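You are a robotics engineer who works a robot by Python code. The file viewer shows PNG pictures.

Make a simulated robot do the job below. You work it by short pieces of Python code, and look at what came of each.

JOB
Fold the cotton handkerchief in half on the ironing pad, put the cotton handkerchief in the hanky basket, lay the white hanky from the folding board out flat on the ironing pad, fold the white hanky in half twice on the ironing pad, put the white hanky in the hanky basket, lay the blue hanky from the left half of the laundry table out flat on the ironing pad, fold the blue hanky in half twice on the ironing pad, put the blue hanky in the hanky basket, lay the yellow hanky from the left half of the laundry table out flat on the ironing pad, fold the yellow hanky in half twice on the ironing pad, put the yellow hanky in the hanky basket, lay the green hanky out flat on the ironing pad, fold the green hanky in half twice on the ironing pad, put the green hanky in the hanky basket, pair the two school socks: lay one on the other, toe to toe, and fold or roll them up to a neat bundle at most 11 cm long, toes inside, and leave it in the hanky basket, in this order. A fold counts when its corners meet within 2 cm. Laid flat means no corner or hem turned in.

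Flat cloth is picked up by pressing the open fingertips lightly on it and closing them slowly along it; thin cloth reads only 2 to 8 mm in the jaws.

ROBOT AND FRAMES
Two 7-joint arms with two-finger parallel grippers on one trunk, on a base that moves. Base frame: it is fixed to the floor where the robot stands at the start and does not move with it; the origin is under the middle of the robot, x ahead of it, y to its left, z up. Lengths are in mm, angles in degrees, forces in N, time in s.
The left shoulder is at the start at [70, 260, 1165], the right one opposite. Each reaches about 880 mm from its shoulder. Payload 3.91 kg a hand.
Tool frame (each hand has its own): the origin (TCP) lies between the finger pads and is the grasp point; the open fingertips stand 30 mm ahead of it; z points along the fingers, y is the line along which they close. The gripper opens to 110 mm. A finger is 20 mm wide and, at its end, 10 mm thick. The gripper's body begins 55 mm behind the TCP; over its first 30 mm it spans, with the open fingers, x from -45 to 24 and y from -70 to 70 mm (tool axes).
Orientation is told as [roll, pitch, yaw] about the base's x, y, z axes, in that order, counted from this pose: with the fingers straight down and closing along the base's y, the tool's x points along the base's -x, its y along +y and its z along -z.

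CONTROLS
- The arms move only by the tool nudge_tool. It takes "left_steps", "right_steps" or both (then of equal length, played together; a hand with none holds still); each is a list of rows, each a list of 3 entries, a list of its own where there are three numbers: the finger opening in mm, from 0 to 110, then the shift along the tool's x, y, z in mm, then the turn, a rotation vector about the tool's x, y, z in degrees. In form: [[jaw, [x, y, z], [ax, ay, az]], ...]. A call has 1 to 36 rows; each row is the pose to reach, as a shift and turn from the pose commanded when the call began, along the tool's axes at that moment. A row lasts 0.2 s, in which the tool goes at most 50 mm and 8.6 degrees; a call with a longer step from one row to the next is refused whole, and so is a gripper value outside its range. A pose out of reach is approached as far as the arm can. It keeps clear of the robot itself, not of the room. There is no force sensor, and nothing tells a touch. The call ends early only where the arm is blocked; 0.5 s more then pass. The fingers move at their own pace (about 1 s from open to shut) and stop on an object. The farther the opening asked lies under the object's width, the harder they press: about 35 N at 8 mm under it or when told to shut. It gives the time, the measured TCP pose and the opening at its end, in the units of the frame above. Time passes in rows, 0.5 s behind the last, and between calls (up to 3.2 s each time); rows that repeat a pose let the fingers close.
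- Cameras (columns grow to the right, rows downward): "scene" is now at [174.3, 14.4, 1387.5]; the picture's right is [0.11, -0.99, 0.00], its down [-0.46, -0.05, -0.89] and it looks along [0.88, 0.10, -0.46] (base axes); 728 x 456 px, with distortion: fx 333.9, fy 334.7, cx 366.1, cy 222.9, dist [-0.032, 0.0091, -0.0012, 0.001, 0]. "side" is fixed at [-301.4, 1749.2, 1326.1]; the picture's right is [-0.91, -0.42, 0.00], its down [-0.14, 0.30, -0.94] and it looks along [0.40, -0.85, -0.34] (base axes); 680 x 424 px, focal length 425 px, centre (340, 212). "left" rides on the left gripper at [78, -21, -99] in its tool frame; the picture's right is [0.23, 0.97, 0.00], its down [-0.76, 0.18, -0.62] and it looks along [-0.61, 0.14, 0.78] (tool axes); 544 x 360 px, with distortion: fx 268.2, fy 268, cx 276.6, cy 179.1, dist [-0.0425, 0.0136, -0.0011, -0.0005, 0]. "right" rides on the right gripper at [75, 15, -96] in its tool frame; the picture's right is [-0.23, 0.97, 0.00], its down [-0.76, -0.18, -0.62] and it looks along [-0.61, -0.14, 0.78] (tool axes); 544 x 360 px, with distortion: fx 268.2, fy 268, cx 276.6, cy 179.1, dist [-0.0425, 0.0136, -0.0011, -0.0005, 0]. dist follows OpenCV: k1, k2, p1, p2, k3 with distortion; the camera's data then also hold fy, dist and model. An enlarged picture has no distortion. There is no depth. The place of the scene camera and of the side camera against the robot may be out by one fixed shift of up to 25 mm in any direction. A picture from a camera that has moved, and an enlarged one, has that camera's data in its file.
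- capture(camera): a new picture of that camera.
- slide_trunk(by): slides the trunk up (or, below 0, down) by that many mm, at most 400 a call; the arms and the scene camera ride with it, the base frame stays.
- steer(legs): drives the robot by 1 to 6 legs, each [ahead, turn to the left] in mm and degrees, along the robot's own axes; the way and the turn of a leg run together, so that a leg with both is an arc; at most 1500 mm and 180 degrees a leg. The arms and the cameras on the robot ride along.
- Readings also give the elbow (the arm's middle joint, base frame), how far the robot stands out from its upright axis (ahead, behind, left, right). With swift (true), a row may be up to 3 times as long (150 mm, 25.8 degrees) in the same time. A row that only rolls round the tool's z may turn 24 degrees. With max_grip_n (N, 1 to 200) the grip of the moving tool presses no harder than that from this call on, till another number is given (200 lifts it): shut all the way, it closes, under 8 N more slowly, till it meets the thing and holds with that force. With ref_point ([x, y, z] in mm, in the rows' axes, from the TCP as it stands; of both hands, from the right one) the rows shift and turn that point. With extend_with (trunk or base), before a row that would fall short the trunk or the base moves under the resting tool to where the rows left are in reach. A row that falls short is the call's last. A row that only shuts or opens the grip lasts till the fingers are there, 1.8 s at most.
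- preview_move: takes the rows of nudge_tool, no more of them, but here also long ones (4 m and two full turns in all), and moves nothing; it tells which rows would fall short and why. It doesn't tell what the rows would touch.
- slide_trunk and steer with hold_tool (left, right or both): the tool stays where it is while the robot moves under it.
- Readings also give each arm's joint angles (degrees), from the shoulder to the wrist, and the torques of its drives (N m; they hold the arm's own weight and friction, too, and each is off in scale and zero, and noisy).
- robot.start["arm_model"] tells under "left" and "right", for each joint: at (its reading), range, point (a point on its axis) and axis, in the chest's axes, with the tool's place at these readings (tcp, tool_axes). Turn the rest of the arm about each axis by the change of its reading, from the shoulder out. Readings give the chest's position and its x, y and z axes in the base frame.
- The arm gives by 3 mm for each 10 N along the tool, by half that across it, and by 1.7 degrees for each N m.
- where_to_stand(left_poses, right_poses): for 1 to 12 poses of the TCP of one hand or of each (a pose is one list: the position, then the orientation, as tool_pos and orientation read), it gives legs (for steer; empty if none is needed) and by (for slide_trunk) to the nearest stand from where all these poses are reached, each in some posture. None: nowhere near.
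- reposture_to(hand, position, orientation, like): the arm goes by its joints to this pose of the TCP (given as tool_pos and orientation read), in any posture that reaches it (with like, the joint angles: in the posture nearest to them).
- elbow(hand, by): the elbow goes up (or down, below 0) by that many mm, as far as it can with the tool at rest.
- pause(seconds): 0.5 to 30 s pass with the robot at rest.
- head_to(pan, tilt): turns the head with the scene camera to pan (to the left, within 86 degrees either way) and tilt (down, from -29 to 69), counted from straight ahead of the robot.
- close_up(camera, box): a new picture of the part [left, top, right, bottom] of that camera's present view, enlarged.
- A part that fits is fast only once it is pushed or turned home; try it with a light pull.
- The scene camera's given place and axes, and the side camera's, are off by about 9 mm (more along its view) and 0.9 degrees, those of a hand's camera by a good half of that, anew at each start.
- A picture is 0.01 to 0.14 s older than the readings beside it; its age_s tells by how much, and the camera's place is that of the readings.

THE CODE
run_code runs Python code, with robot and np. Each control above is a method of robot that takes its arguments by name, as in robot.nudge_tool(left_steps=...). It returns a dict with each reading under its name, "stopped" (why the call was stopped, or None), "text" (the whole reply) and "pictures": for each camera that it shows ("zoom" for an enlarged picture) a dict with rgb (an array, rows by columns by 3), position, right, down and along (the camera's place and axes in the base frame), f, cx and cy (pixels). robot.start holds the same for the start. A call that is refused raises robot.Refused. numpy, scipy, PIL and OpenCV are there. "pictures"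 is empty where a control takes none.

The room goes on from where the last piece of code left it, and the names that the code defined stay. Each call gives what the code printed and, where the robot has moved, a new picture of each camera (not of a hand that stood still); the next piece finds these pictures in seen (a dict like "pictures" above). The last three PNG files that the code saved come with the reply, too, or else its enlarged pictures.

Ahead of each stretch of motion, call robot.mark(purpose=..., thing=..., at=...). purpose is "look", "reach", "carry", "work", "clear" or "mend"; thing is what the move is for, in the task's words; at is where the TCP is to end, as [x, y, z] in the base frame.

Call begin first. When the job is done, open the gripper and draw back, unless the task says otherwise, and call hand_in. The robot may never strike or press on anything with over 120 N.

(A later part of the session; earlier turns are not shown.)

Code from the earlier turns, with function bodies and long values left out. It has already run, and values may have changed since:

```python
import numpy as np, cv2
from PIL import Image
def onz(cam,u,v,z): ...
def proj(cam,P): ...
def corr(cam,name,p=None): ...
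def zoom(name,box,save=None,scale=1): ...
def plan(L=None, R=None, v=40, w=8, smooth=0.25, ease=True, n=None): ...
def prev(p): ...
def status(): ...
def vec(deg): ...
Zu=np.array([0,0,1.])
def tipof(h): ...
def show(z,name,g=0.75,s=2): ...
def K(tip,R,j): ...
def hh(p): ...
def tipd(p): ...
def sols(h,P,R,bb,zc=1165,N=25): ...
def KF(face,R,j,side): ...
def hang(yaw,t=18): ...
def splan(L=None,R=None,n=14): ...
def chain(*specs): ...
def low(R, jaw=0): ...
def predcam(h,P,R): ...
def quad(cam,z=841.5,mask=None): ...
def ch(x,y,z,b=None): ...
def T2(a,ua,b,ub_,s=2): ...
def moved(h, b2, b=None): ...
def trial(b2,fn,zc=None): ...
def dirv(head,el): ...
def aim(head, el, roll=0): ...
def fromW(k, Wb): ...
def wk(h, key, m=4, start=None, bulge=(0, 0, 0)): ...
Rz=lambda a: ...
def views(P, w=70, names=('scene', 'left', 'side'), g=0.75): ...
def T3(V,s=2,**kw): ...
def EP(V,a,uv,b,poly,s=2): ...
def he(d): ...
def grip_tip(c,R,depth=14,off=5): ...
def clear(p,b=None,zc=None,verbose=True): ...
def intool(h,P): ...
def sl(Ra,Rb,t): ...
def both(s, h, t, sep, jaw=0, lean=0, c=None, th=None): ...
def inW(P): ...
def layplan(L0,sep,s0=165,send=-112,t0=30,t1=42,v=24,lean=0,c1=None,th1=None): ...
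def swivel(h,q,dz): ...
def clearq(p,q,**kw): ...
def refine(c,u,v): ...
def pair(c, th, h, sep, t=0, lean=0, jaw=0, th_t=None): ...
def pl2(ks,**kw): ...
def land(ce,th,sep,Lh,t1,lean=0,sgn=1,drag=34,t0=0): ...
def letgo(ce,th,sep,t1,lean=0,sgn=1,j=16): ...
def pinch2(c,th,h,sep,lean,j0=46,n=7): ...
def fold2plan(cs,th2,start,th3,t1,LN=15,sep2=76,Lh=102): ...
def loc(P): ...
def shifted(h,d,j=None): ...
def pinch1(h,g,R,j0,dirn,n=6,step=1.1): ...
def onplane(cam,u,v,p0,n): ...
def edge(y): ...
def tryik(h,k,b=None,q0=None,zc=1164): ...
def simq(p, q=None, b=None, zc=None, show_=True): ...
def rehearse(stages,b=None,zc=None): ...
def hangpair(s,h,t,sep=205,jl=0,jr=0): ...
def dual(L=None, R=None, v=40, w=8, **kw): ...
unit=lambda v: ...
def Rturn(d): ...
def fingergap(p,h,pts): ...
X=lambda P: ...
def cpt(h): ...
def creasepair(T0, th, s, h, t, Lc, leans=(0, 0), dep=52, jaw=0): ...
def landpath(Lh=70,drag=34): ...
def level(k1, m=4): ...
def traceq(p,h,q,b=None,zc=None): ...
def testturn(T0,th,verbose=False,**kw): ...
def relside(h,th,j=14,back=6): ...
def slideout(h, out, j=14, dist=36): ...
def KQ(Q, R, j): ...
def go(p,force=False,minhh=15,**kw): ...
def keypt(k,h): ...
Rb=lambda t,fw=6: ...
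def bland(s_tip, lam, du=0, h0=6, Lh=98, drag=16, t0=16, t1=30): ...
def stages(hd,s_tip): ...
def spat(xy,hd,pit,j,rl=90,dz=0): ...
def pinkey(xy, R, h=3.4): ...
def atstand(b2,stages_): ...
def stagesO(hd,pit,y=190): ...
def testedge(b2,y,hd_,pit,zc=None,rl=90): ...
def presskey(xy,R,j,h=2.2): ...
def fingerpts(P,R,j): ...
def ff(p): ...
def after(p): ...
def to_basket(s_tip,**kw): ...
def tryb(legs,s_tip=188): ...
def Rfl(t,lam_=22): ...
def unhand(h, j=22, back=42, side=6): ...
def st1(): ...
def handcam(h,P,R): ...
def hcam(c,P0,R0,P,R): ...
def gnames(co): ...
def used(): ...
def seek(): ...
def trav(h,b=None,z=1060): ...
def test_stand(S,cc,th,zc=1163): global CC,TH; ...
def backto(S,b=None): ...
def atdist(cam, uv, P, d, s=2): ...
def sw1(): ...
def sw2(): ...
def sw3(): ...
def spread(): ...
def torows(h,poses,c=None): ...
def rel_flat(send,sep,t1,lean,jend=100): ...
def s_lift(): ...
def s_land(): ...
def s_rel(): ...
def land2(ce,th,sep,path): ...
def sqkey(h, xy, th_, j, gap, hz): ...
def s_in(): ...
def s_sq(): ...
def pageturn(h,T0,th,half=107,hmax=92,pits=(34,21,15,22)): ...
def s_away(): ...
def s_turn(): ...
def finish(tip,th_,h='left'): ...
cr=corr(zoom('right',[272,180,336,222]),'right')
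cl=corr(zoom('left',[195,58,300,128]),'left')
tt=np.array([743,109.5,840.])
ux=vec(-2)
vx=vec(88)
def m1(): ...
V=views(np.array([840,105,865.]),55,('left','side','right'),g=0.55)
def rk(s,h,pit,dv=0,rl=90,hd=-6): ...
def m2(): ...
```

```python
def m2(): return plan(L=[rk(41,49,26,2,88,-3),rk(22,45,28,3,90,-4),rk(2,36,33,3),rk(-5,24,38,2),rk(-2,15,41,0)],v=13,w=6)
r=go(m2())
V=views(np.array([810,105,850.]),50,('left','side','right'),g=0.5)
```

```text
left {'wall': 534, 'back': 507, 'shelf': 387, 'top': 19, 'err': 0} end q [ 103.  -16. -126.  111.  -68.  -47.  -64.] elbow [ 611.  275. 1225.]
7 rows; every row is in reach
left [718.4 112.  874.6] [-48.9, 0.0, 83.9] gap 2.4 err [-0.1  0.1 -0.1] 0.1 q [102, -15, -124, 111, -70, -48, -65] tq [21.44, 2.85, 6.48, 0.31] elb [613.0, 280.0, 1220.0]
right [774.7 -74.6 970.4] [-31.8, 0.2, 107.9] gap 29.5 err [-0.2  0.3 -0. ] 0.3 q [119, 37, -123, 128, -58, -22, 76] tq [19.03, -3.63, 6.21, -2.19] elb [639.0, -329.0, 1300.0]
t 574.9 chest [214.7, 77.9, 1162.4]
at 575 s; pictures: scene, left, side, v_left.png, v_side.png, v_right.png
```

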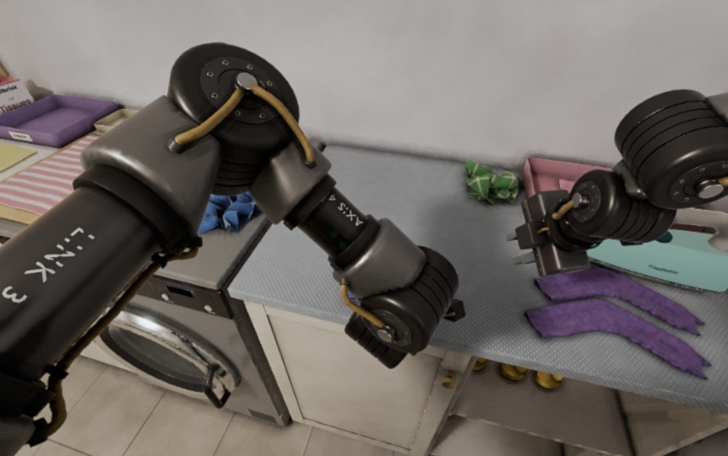

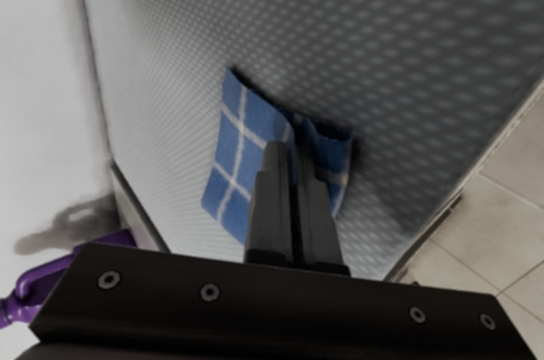

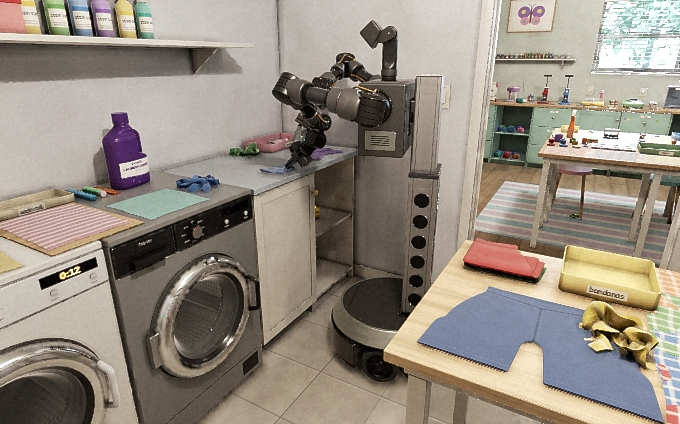

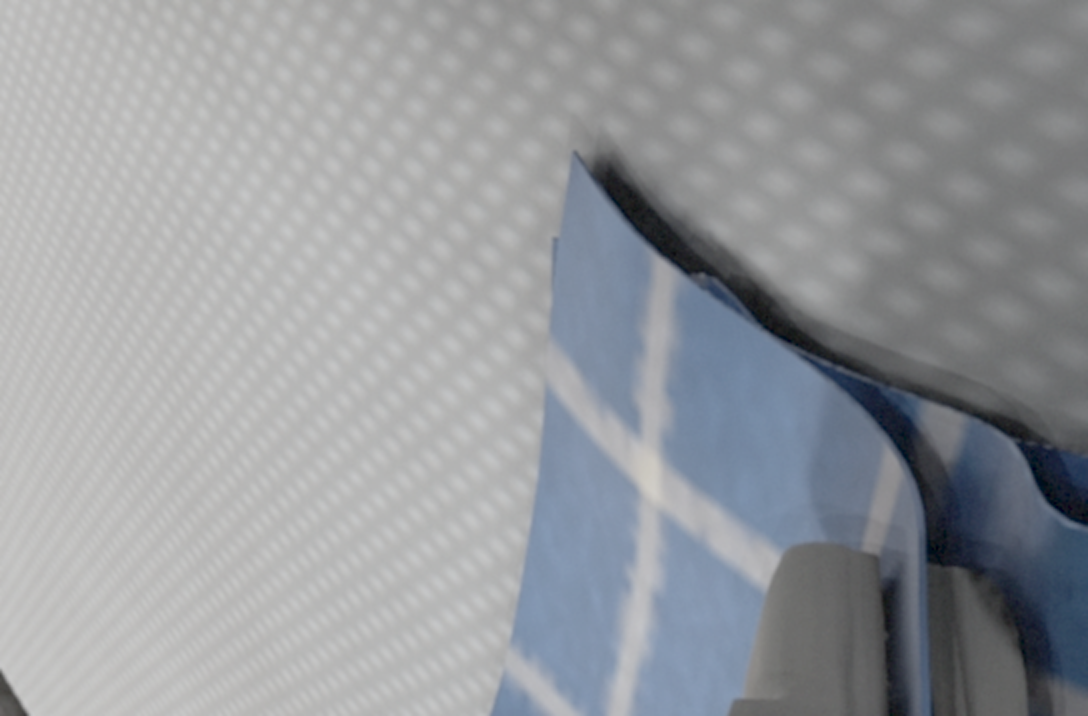

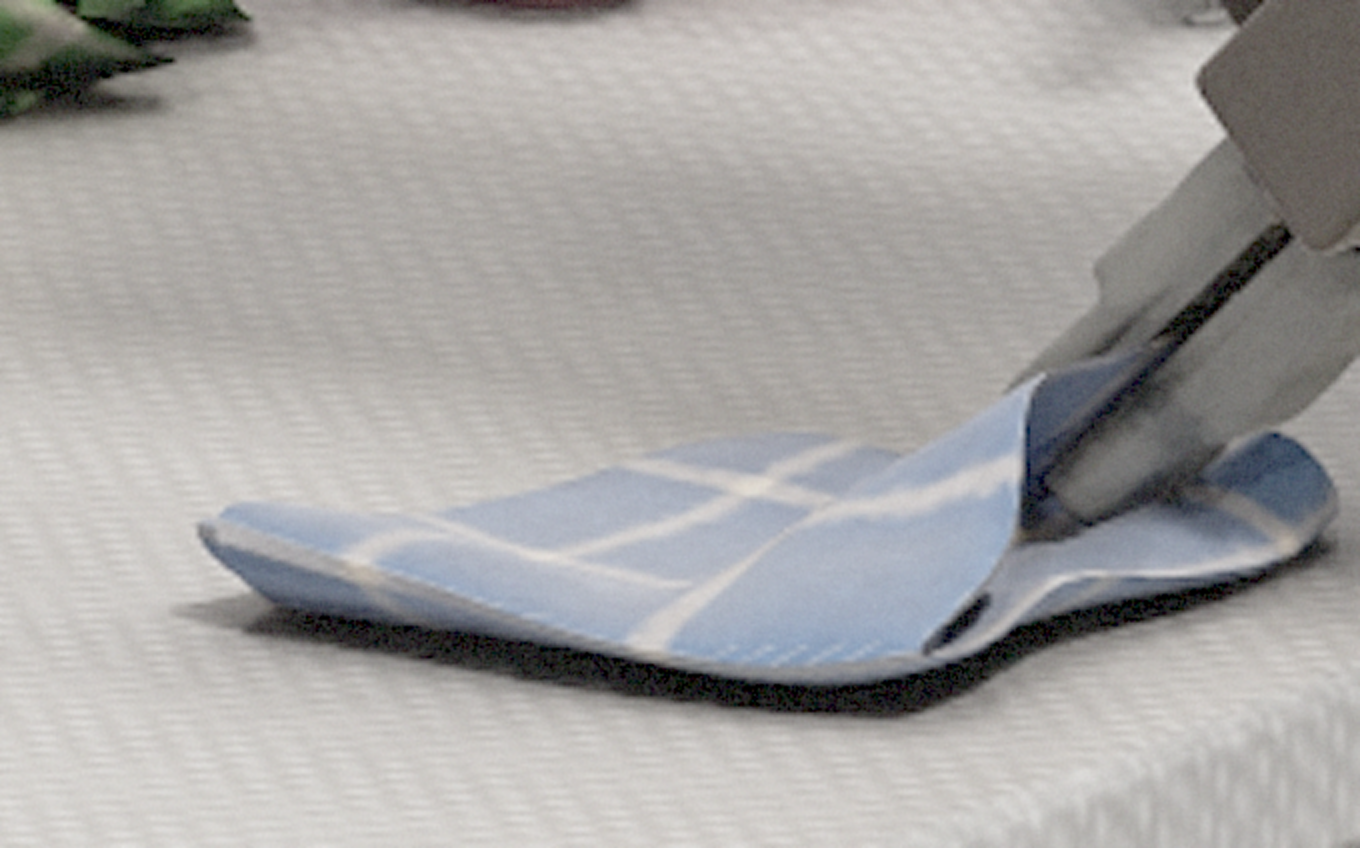

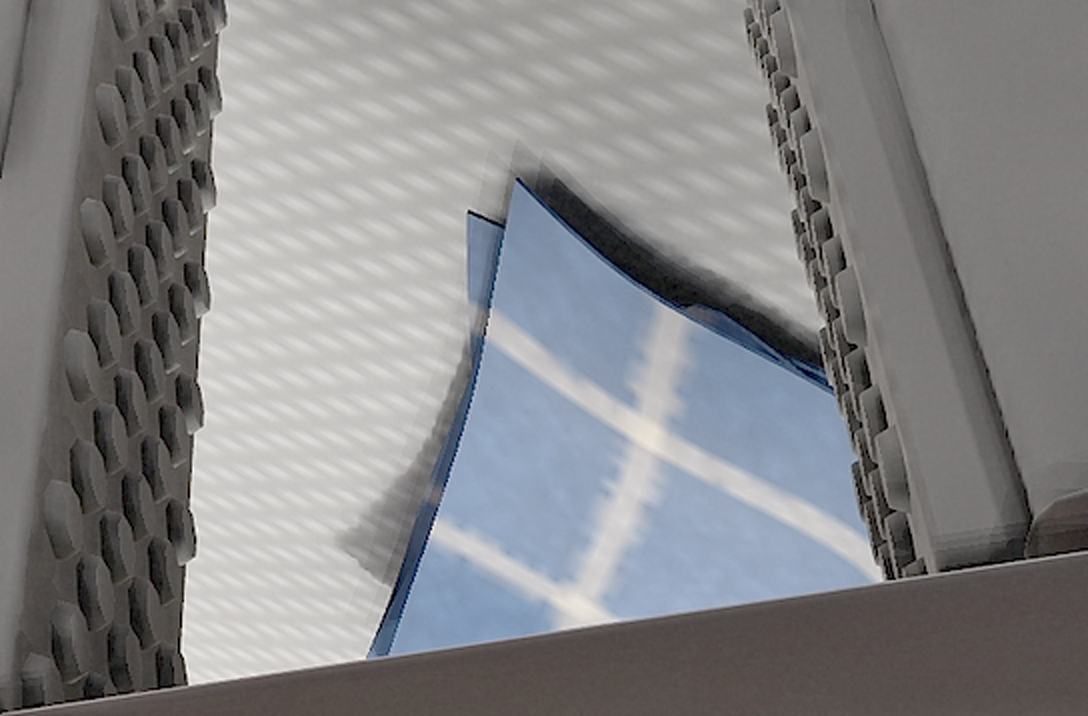

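```python
status()
V=views(np.array([812,90,846.]),w=45,names=('scene','left','right'),g=0.7)
```

```text
left [718.4 112.  874.6] [-48.9, 0.0, 83.9] gap 2.4 err [-0.1  0.1 -0.1] 0.1 q [102, -15, -124, 111, -70, -48, -65] tq [21.44, 2.85, 6.48, 0.31] elb [613.0, 280.0, 1220.0]
right [774.7 -74.6 970.4] [-31.8, 0.2, 107.9] gap 29.5 err [-0.2  0.3 -0. ] 0.3 q [119, 37, -123, 128, -58, -22, 76] tq [19.03, -3.63, 6.21, -2.19] elb [639.0, -329.0, 1300.0]
t 574.9 chest [214.7, 77.9, 1162.4]
at 575 s; pictures: v_scene.png, v_left.png, v_right.png
```

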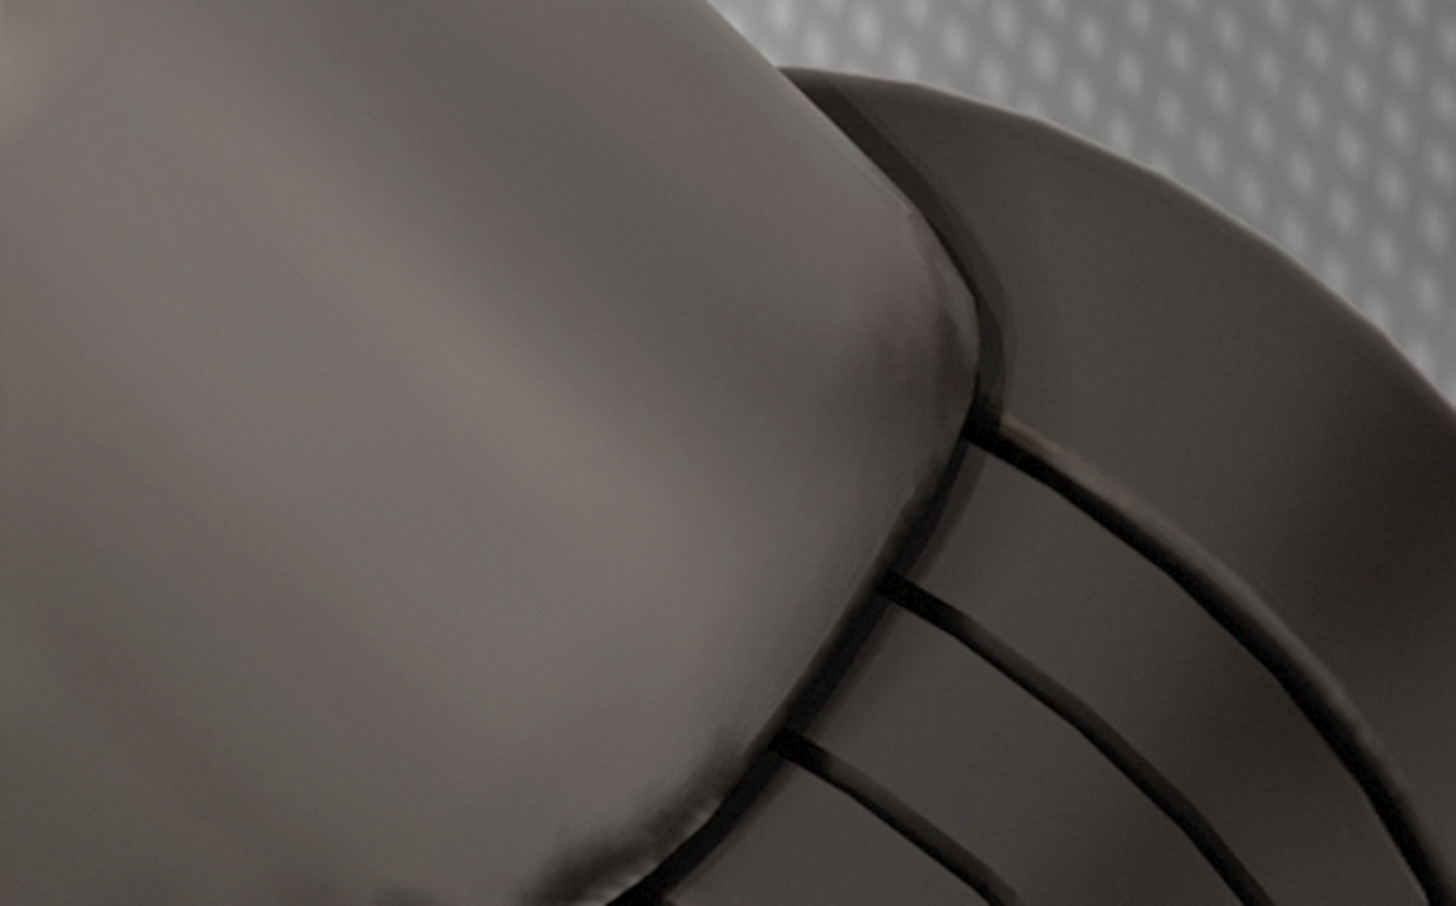

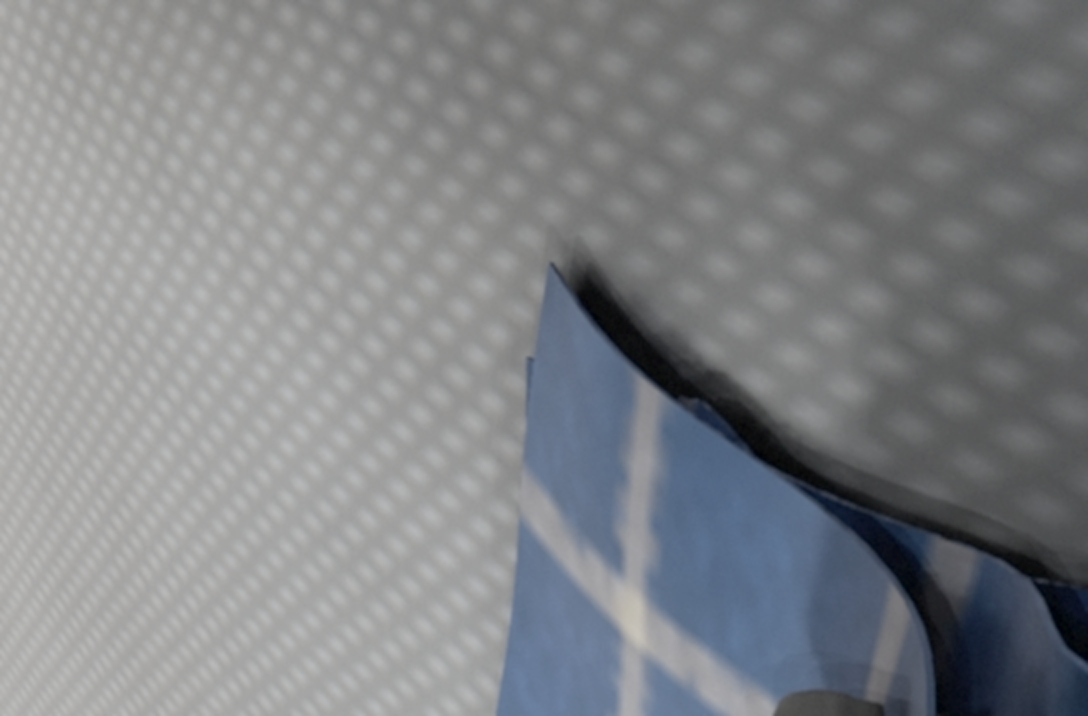

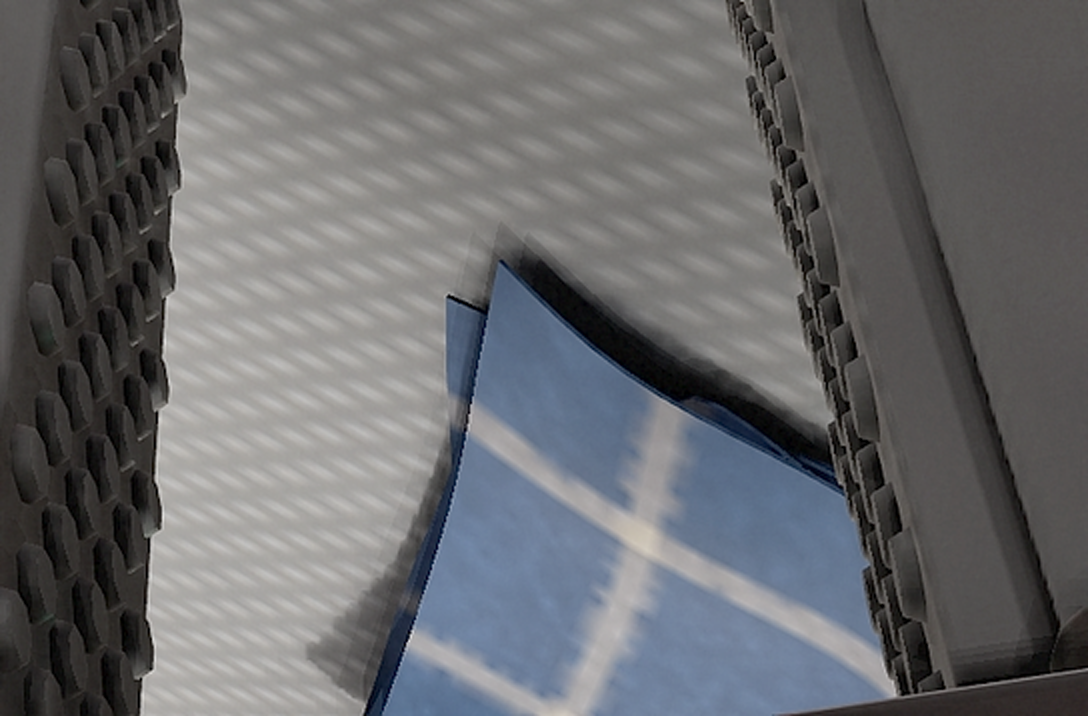

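```python
print('top corner',T3(V,left=(553,263),right=(501,261)))
print('bit',T3(V,left=(690,400),right=(688,400)))
print('lower',T3(V,left=(528,357),right=(447,296)))
print('stripe cross',T3(V,left=(634,618),right=(640,538)))
for n in('left','right'): print(n,V[n]['position'].round(0))
V2=views(np.array([798,88,848.]),w=20,names=('left','right'),g=0.5)
V3=views(np.array([785,130,850.]),w=90,names=('side',),g=0.7)
```

```text
top corner (array([821.1,  80.8, 841.3]), [0.7, 0.7])
bit (array([793.2,  88.9, 841.4]), [1.4, 1.4])
lower (array([828.7,  94.4, 839.3]), [0.6, 0.6])
stripe cross (array([794.5, 115.6, 844.8]), [0.8, 0.8])
left [656.  38. 952.]
right [ 742. -158. 1045.]
at 575 s; pictures: v_left.png, v_right.png, v_side.png
```

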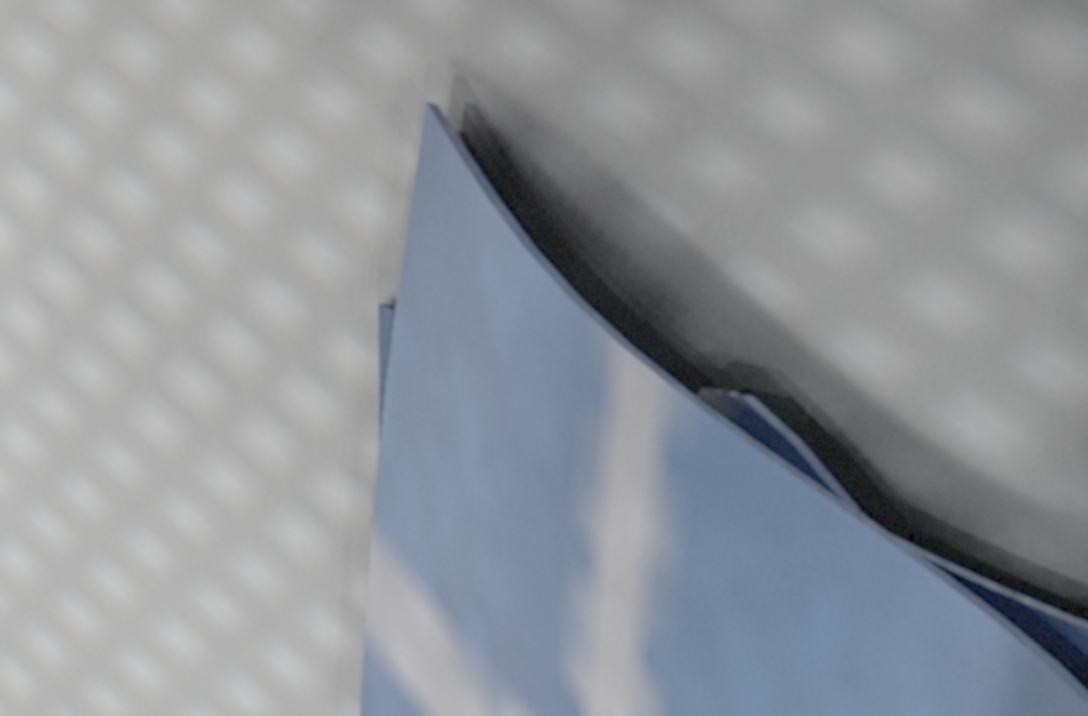

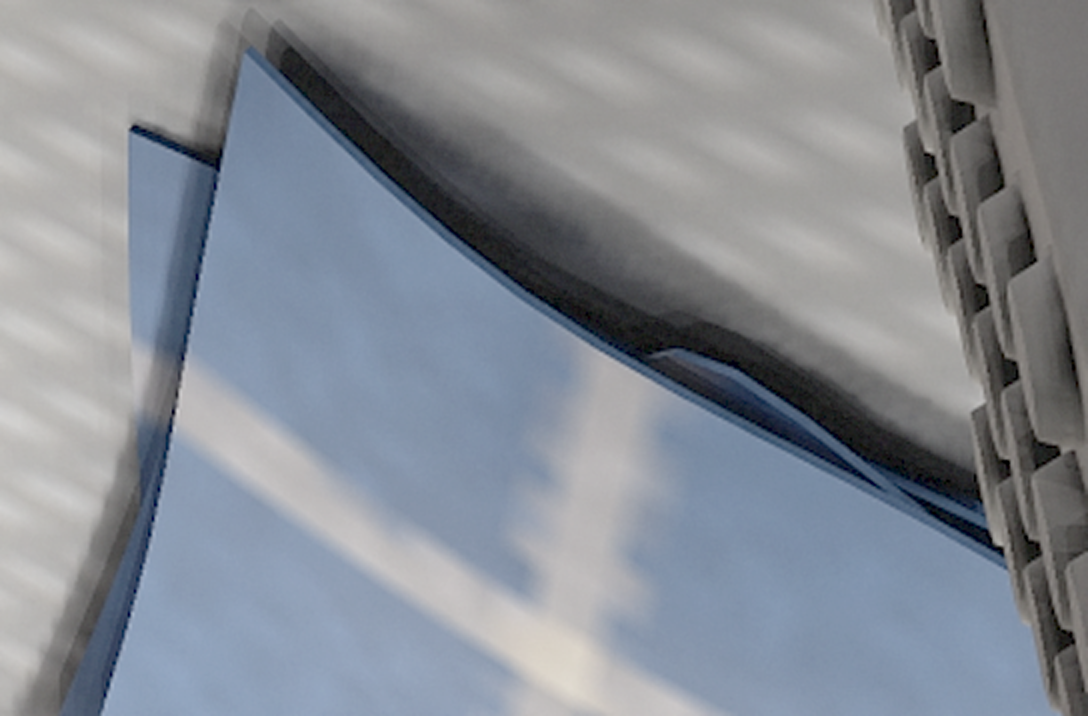

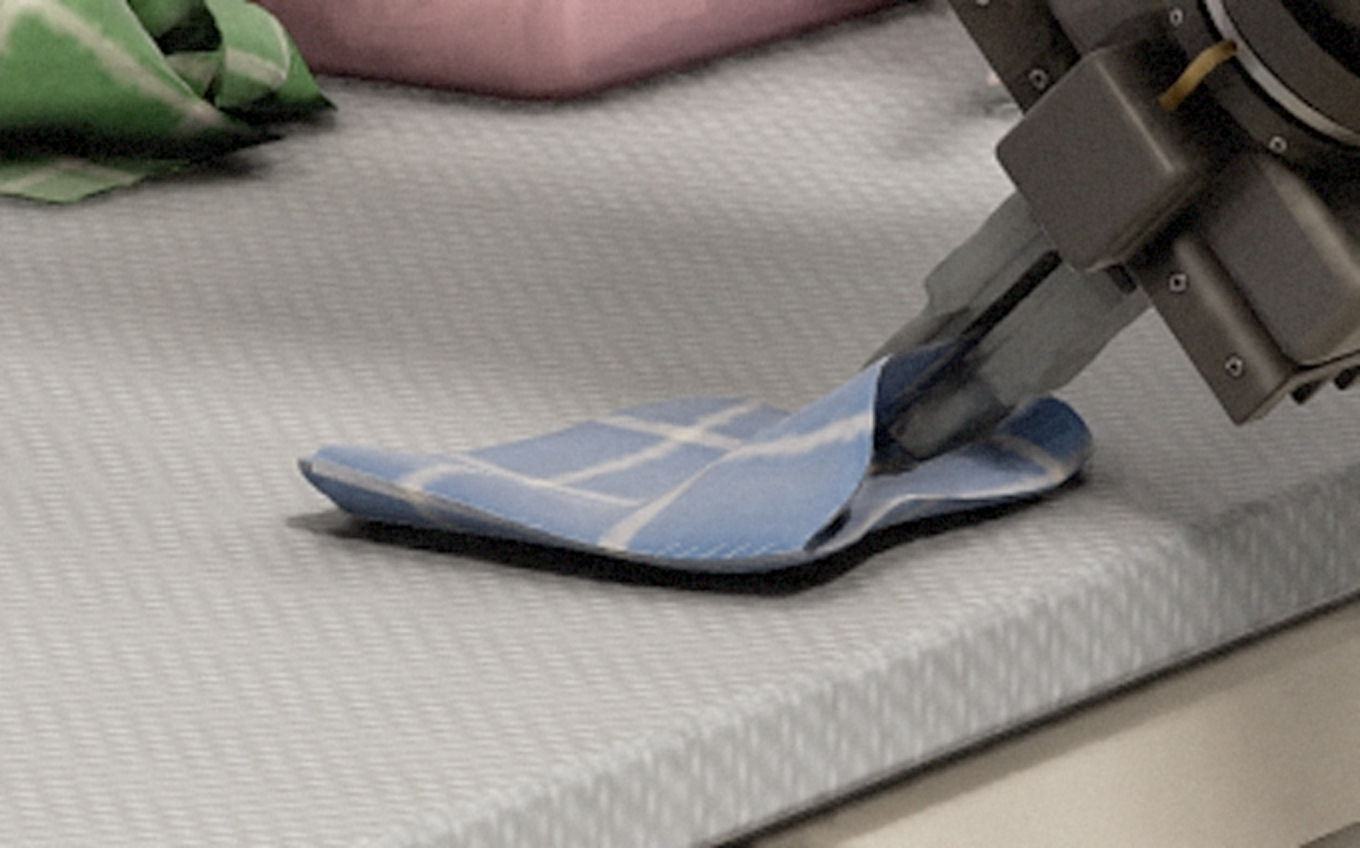

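```python
print(tt, ux.round(3), vx.round(3), tipof('left').round(1))
def s_up(): return dual(L=[rk(-2,36,36,dv=4,rl=84),rk(-2,64,30,dv=15,rl=72,hd=-8)],R=[K((790,-25,915),aim(52,-48,90),40),K((778,25,886),aim(80,-36,90),44)],v=30)
def s_in(): return plan(R=[K((772,125,875),aim(82,-36,90),40)],v=25)
def s_out(): return plan(L=[rk(0,15,41)],R=[K((812,112,856),aim(100,-38,90),5)],v=20)
rehearse([('up',s_up),('in',s_in),('out',s_out)])
prev(s_up());
```

```text
[743.  109.5 840. ] [ 0.999 -0.035  0.   ] [0.035 0.999 0.   ] [741.  109.6 855. ]
up 10 rows, hh 77
left {'wall': 536, 'back': 523, 'shelf': 387, 'top': 34, 'err': 0} end q [ 106.  -19. -128.  119.  -84.  -57.  -26.] elbow [ 604.  256. 1240.]
right {'wall': 49, 'back': 362, 'shelf': 328, 'top': 35, 'err': 0} end q [  93.   50. -118.  110.  -13.    6.  -13.] elbow [ 628. -396. 1162.]
   left margin [64, 4, 19, 25, 0, 58, 110] err 0.5
   right margin [53, 62, 25, 16, 29, 90, 102] err 0.2
in 6 rows, hh 18
right {'wall': 69, 'back': 363, 'shelf': 366, 'top': 24, 'err': 0} end q [  90.   36. -115.  106.  -12.   -0.   -8.] elbow [ 674. -316. 1148.]
   right margin [77, 59, 30, 34, 71, 110, 160] err 0.4
out 4 rows, hh 24
left {'wall': 535, 'back': 519, 'shelf': 386, 'top': 31, 'err': 0} end q [ 103.  -15. -125.  111.  -68.  -47.  -65.] elbow [ 612.  277. 1224.]
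right {'wall': 148, 'back': 298, 'shelf': 326, 'top': 9, 'err': 0} end q [  91.   29. -119.   83.  -14.   30.  -21.] elbow [ 688. -275. 1152.]
   left margin [65, 6, 20, 27, 4, 59, 107] err 0.3
   right margin [79, 52, 28, 42, 70, 85, 151] err 0.5
10 rows; every row is in reach
at 575 s; pictures: scene, side
```

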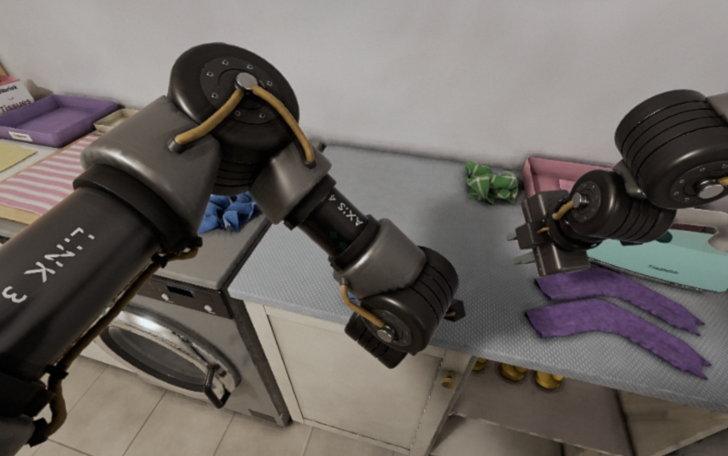

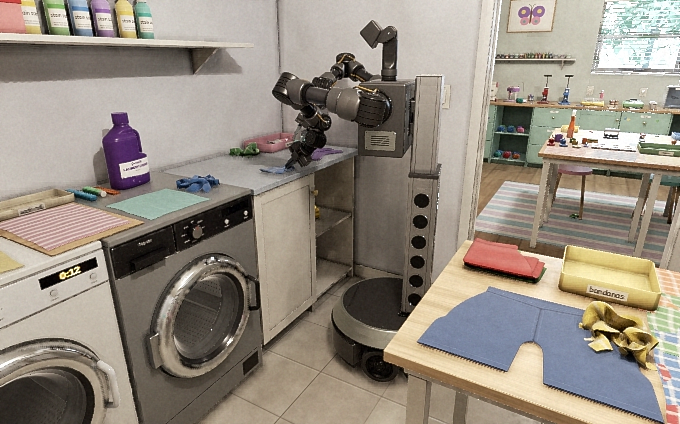

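```python
def s_up(): return dual(L=[rk(-2,36,37,dv=4,rl=84),rk(-2,66,33,dv=15,rl=74,hd=-8)],R=[K((790,-25,915),aim(52,-48,90),40),K((778,28,884),aim(78,-36,90),44)],v=30)
p=s_up();simq(p);clear(p)
robot.mark(purpose='mend',thing='blue hanky: tucked inner corner',at=[float(x) for x in p['right'][-1][0].round(0)])
go(p);status()
V=views(np.array([790,115,868.]),w=65,names=('left','right','side'),g=0.6)
```

```text
left margin [64, 7, 23, 25, 4, 61, 109] err 0.3
   right margin [53, 62, 25, 16, 29, 90, 102] err 0.2
left {'wall': 536, 'back': 523, 'shelf': 385, 'top': 34, 'err': 0} end q [ 106.  -15. -124.  119.  -80.  -54.  -36.] elbow [ 608.  279. 1244.]
right {'wall': 50, 'back': 367, 'shelf': 327, 'top': 33, 'err': 0} end q [  92.   50. -118.  111.  -12.    3.  -12.] elbow [ 628. -395. 1160.]
left {'wall': 536, 'back': 523, 'shelf': 385, 'top': 34, 'err': 0} end q [ 106.  -15. -124.  119.  -80.  -54.  -36.] elbow [ 608.  279. 1244.]
right {'wall': 50, 'back': 367, 'shelf': 327, 'top': 33, 'err': 0} end q [  92.   50. -118.  111.  -12.    3.  -12.] elbow [ 628. -395. 1160.]
10 rows; every row is in reach
left [716.6 128.4 922.4] [-56.2, 13.4, 90.9] gap 2.4 err [-0.   0.3  0.1] 0.3 q [108, -17, -127, 119, -77, -54, -35] tq [19.81, 4.08, 4.97, -0.12] elb [603.0, 266.0, 1256.0]
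right [772.9   4.8 901.9] [-53.9, 0.1, 167.9] gap 43.6 err [-0.1  0.5  0.3] 0.2 q [92, 50, -117, 111, -13, 3, -12] tq [18.86, -0.2, 7.6, 0.34] elb [629.0, -395.0, 1160.0]
t 577.6 chest [214.8, 77.8, 1164.0]
left [716.6 128.4 922.4] [-56.2, 13.4, 90.9] gap 2.4 err [-0.   0.3  0.1] 0.3 q [108, -17, -127, 119, -77, -54, -35] tq [19.81, 4.08, 4.97, -0.12] elb [603.0, 266.0, 1256.0]
right [772.9   4.8 901.9] [-53.9, 0.1, 167.9] gap 43.6 err [-0.1  0.5  0.3] 0.2 q [92, 50, -117, 111, -13, 3, -12] tq [18.86, -0.2, 7.6, 0.34] elb [629.0, -395.0, 1160.0]
t 577.6 chest [214.8, 77.8, 1164.0]
at 578 s; pictures: scene, right, left, side, v_left.png, v_right.png, v_side.png
```

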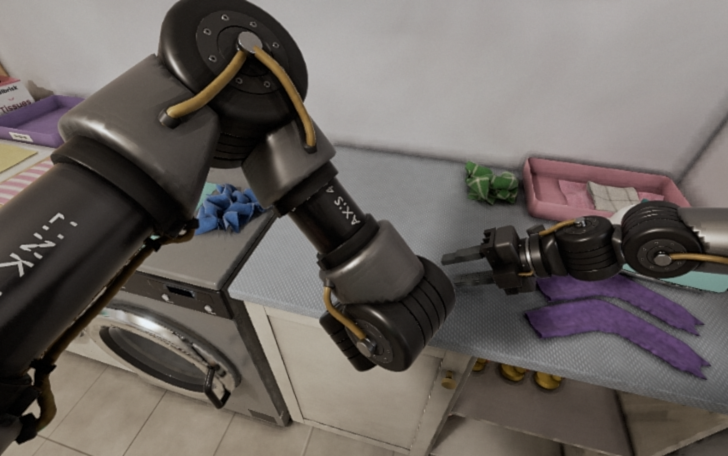

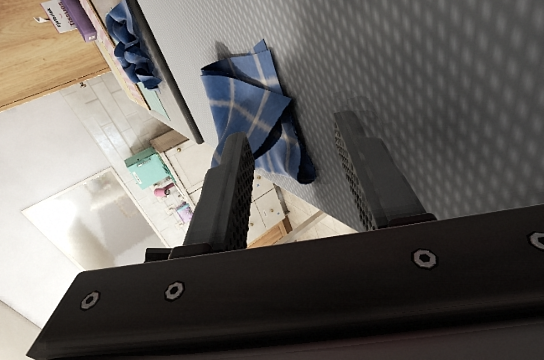

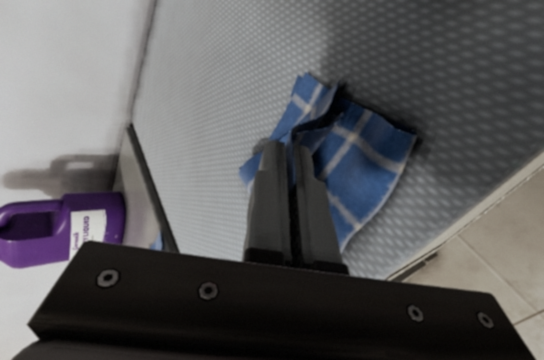

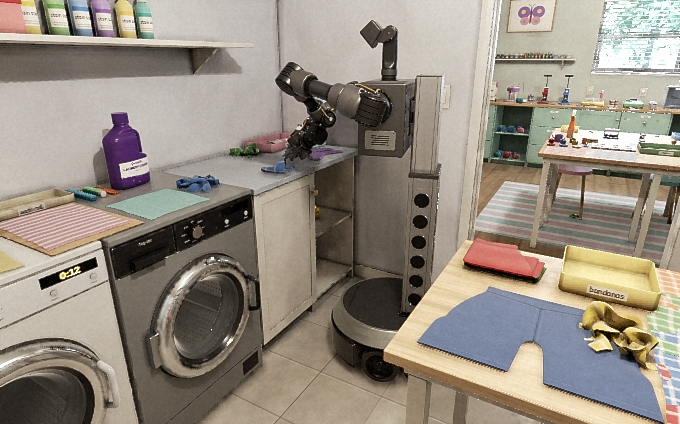

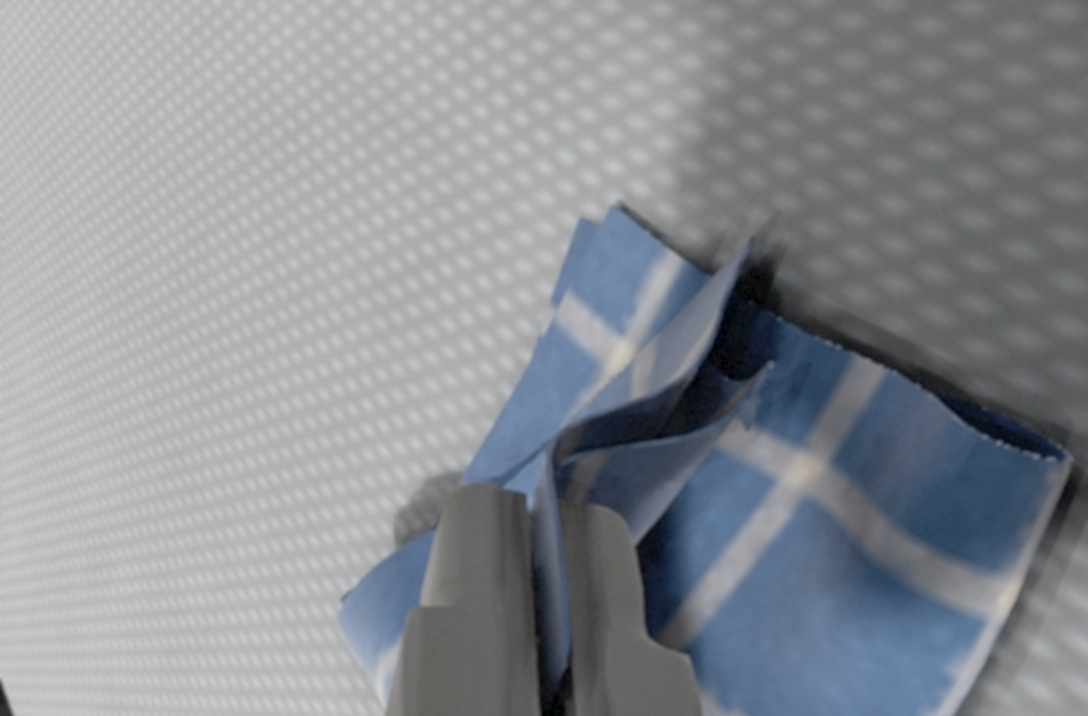

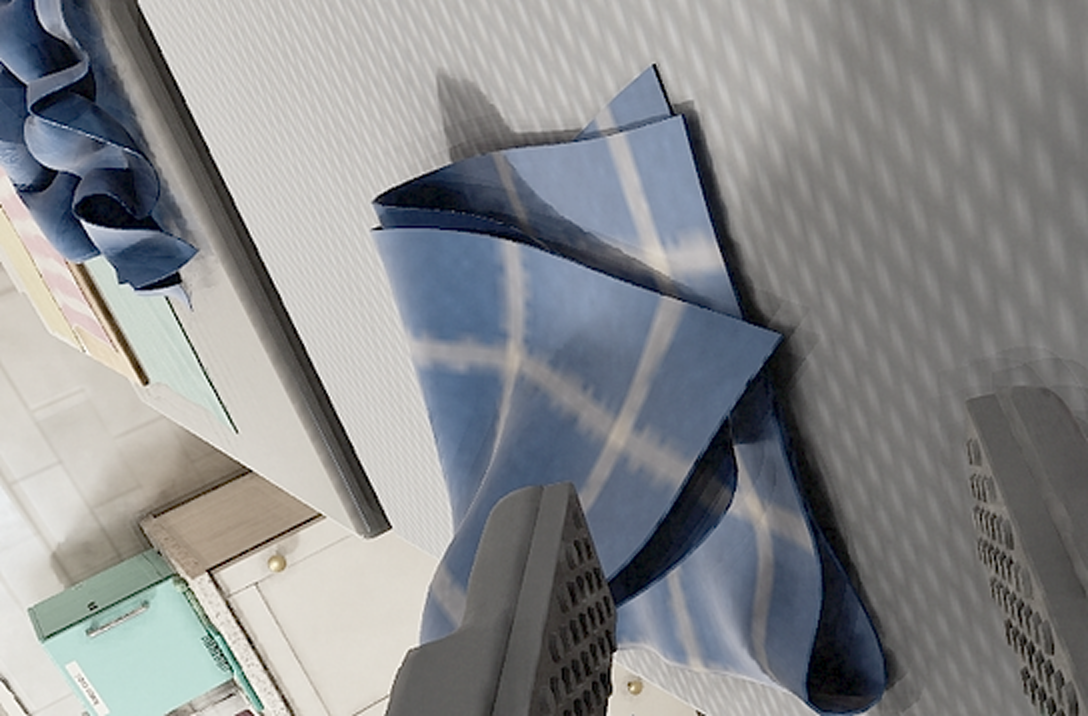

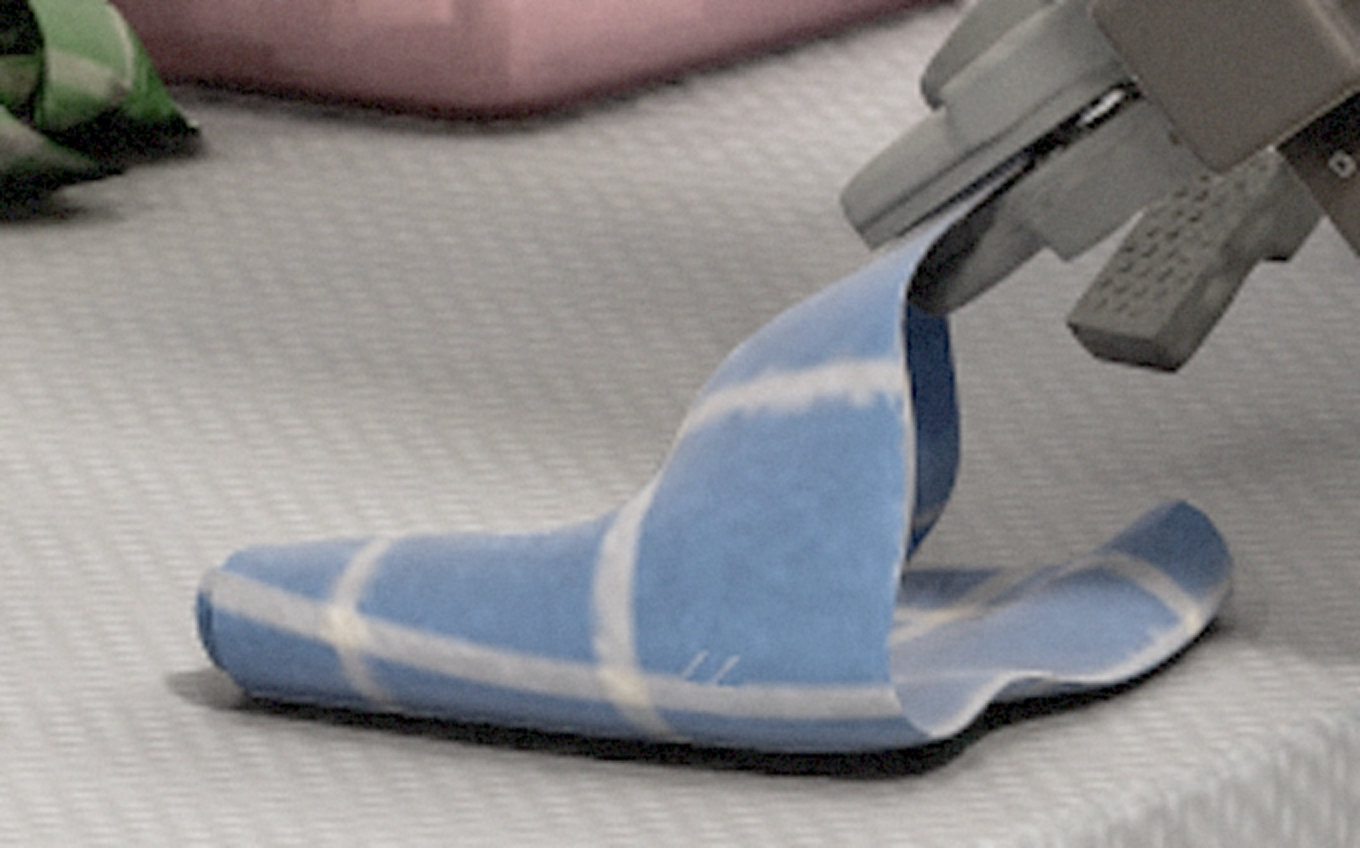

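```python
print('outer corner',T3(V,left=(752,238),right=(781,334)))
print('lower2',T3(V,left=(617,205),right=(682,115)),'lower1',T3(V,left=(582,218),right=(654,65)))
print('inner bend',T3(V,left=(735,415),right=(733,492)))
for n in('left','right'): print(n,V[n]['position'].round(0))
V2=views(np.array([772,105,856.]),w=28,names=('left','right'),g=0.45)
```

```text
outer corner (array([783.9,  81.9, 841.4]), [0.2, 0.2])
lower2 (array([819.2,  90.4, 840.6]), [0.7, 0.7]) lower1 (array([827.4,  96.3, 839.3]), [0.2, 0.2])
inner bend (array([758.6, 104.2, 850.3]), [2.6, 2.6])
left [ 654.   65. 1008.]
right [826. -86. 949.]
at 578 s; pictures: v_left.png, v_right.png
```

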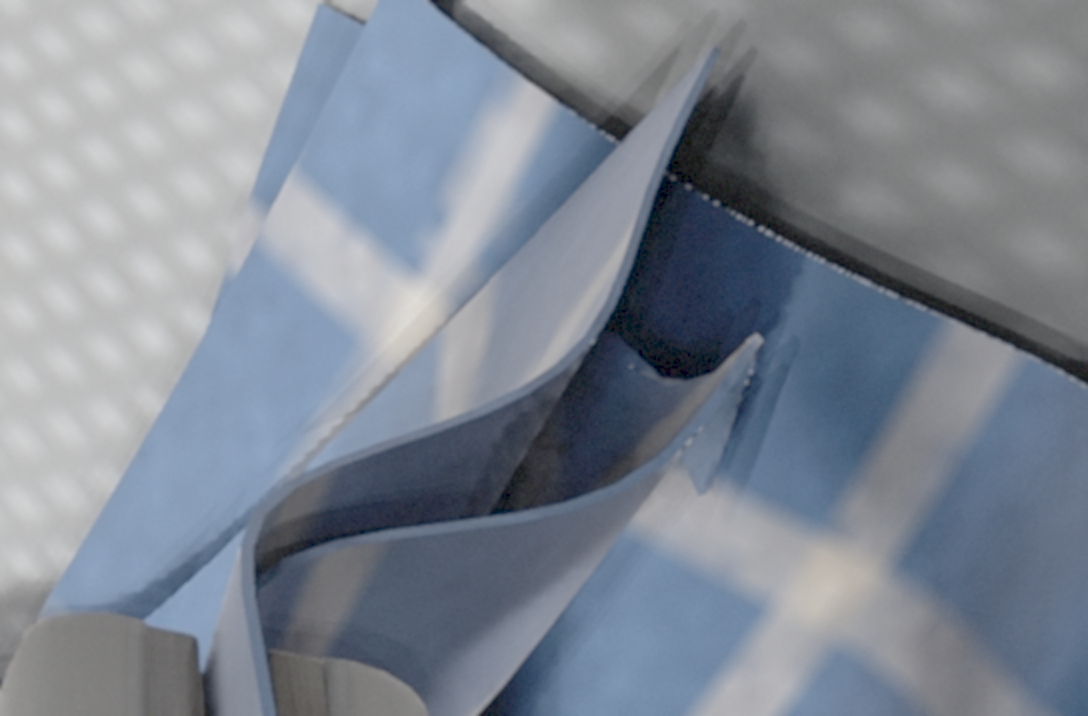

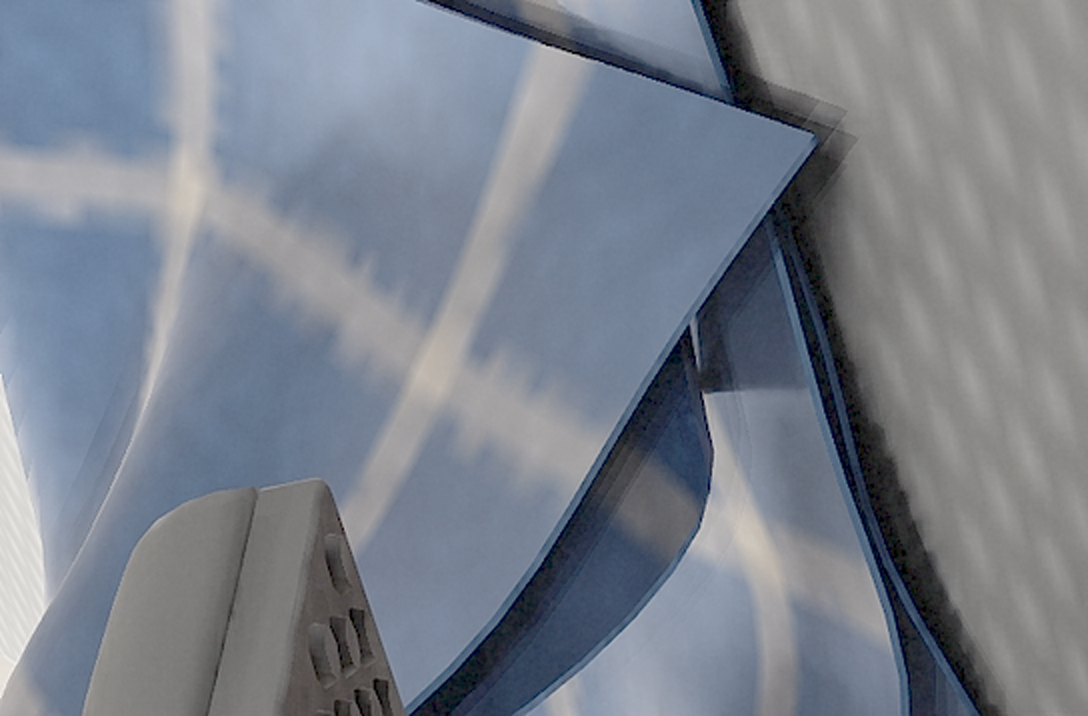

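```python
C0=np.array([783.9,81.9,841.4])
print('x1',atdist(V['right'],(625,435),C0,32.5));
x1=atdist(V['right'],(625,435),C0,32.5)[1]
print('x2',atdist(V['right'],(518,357),x1,49))
print('hem stripe',T3(V,left=(712,345),right=(692,470)))
print('inner hem bottom',onz(V2['left'],762/2,338/2,846).round(0),'tip',onz(V2['left'],705/2,490/2,843.5).round(0))
print('inner stripe',T3(V2,left=(680,448),right=(700,520)))
print('left tip',tipof('left').round(1))
def fingers(h,k):
    P,R,j=k;out=[]
    for s in(1,-1):
        c=np.array([P+R@np.array([sx*10,s*(j/2+t),30]) for sx in(1,-1) for t in(0,10)]);out.append(c.round(0).tolist())
    return out
kin=K((768,128,886),aim(84,-33,132),56)
for f in fingers('right',kin): print(f)
def s_in(): return plan(R=[K((768,72,912),aim(82,-34,122),56),kin],v=25)
def s_str(): return plan(R=[K((768,128,880),aim(85,-33,128),22),K((782,128,876),aim(87,-33,112),9),K((803,124,872),aim(92,-34,96),7)],v=10,w=6)
rehearse([('in',s_in),('str',s_str)])
print(hh(s_in()))
```

```text
x1 (array([781.1,  83.2, 873.8]), array([776. , 102.7, 865. ]), np.float64(30.6))
x2 (array([801. ,  69.1, 890.4]), array([788. , 149.9, 859.7]), np.float64(22.1))
hem stripe (array([766.6,  97. , 858.3]), [0.3, 0.3])
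inner hem bottom [763.  96. 846.] tip [762. 108. 844.]
inner stripe (array([757.8, 103.1, 851.5]), [2.5, 2.5])
left tip [741.5 124.6 906. ]
[[755.0, 114.0, 863.0], [748.0, 111.0, 857.0], [741.0, 123.0, 874.0], [734.0, 120.0, 868.0]]
[[795.0, 133.0, 898.0], [802.0, 136.0, 904.0], [781.0, 142.0, 909.0], [788.0, 145.0, 915.0]]
in 8 rows, hh 12
right {'wall': 63, 'back': 369, 'shelf': 358, 'top': 31, 'err': 0} end q [  86.   38. -110.  106.  -13.    2.   30.] elbow [ 668. -326. 1134.]
   right margin [78, 61, 31, 33, 69, 111, 142] err 0.5
str 9 rows, hh 13
right {'wall': 134, 'back': 322, 'shelf': 343, 'top': 15, 'err': 0} end q [  90.   33. -117.   92.   -9.   19.   -9.] elbow [ 681. -296. 1149.]
   right margin [80, 56, 30, 39, 71, 96, 143] err 0.4
[79, 70, 59, 48, 32, 18, 12, 12]
at 578 s; pictures: none, as the robot has not moved
```

```python
for l,r in [((755,342),(700,520)),((715,372),(712,460)),((680,378),(703,390)),((640,360),(690,320)),((610,335),(690,320)),((762,338),(700,520)),((705,490),(700,390))]:
    print(l,r,T3(V2,left=l,right=r))
# epipolar lines of the right picture's hem points in the left picture
im=np.clip((V2['left']['rgb']/255.)**0.45*255,0,255).astype(np.uint8);im=cv2.resize(im,None,fx=2,fy=2,interpolation=cv2.INTER_CUBIC)
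for (u,v),col in zip([(560,680),(700,520),(712,460),(703,390),(690,320)],[(255,0,0),(255,255,0),(0,255,0),(0,255,255),(255,0,255)]):
    pts=np.array([onz(V2['right'],u/2,v/2,z) for z in np.arange(840,880,2.)]);q=proj(V2['left'],pts)*2
    for a in q: cv2.circle(im,(int(a[0]),int(a[1])),2,col,-1)
Image.fromarray(im).save('e.png')
```

```text
(755, 342) (700, 520) (array([758.5,  95.3, 853.4]), [0.2, 0.2])
(715, 372) (712, 460) (array([761.7,  98.9, 849.5]), [0.8, 0.8])
(680, 378) (703, 390) (array([766.1, 101.4, 846.8]), [0.8, 0.8])
(640, 360) (690, 320) (array([771.3, 102.4, 845.3]), [0.8, 0.8])
(610, 335) (690, 320) (array([772.5, 101.1, 847. ]), [2.0, 2.0])
(762, 338) (700, 520) (array([758.4,  95. , 853.3]), [0.4, 0.4])
(705, 490) (700, 390) (array([763. , 108.8, 842.1]), [0.3, 0.3])
at 578 s; pictures: e.png
```

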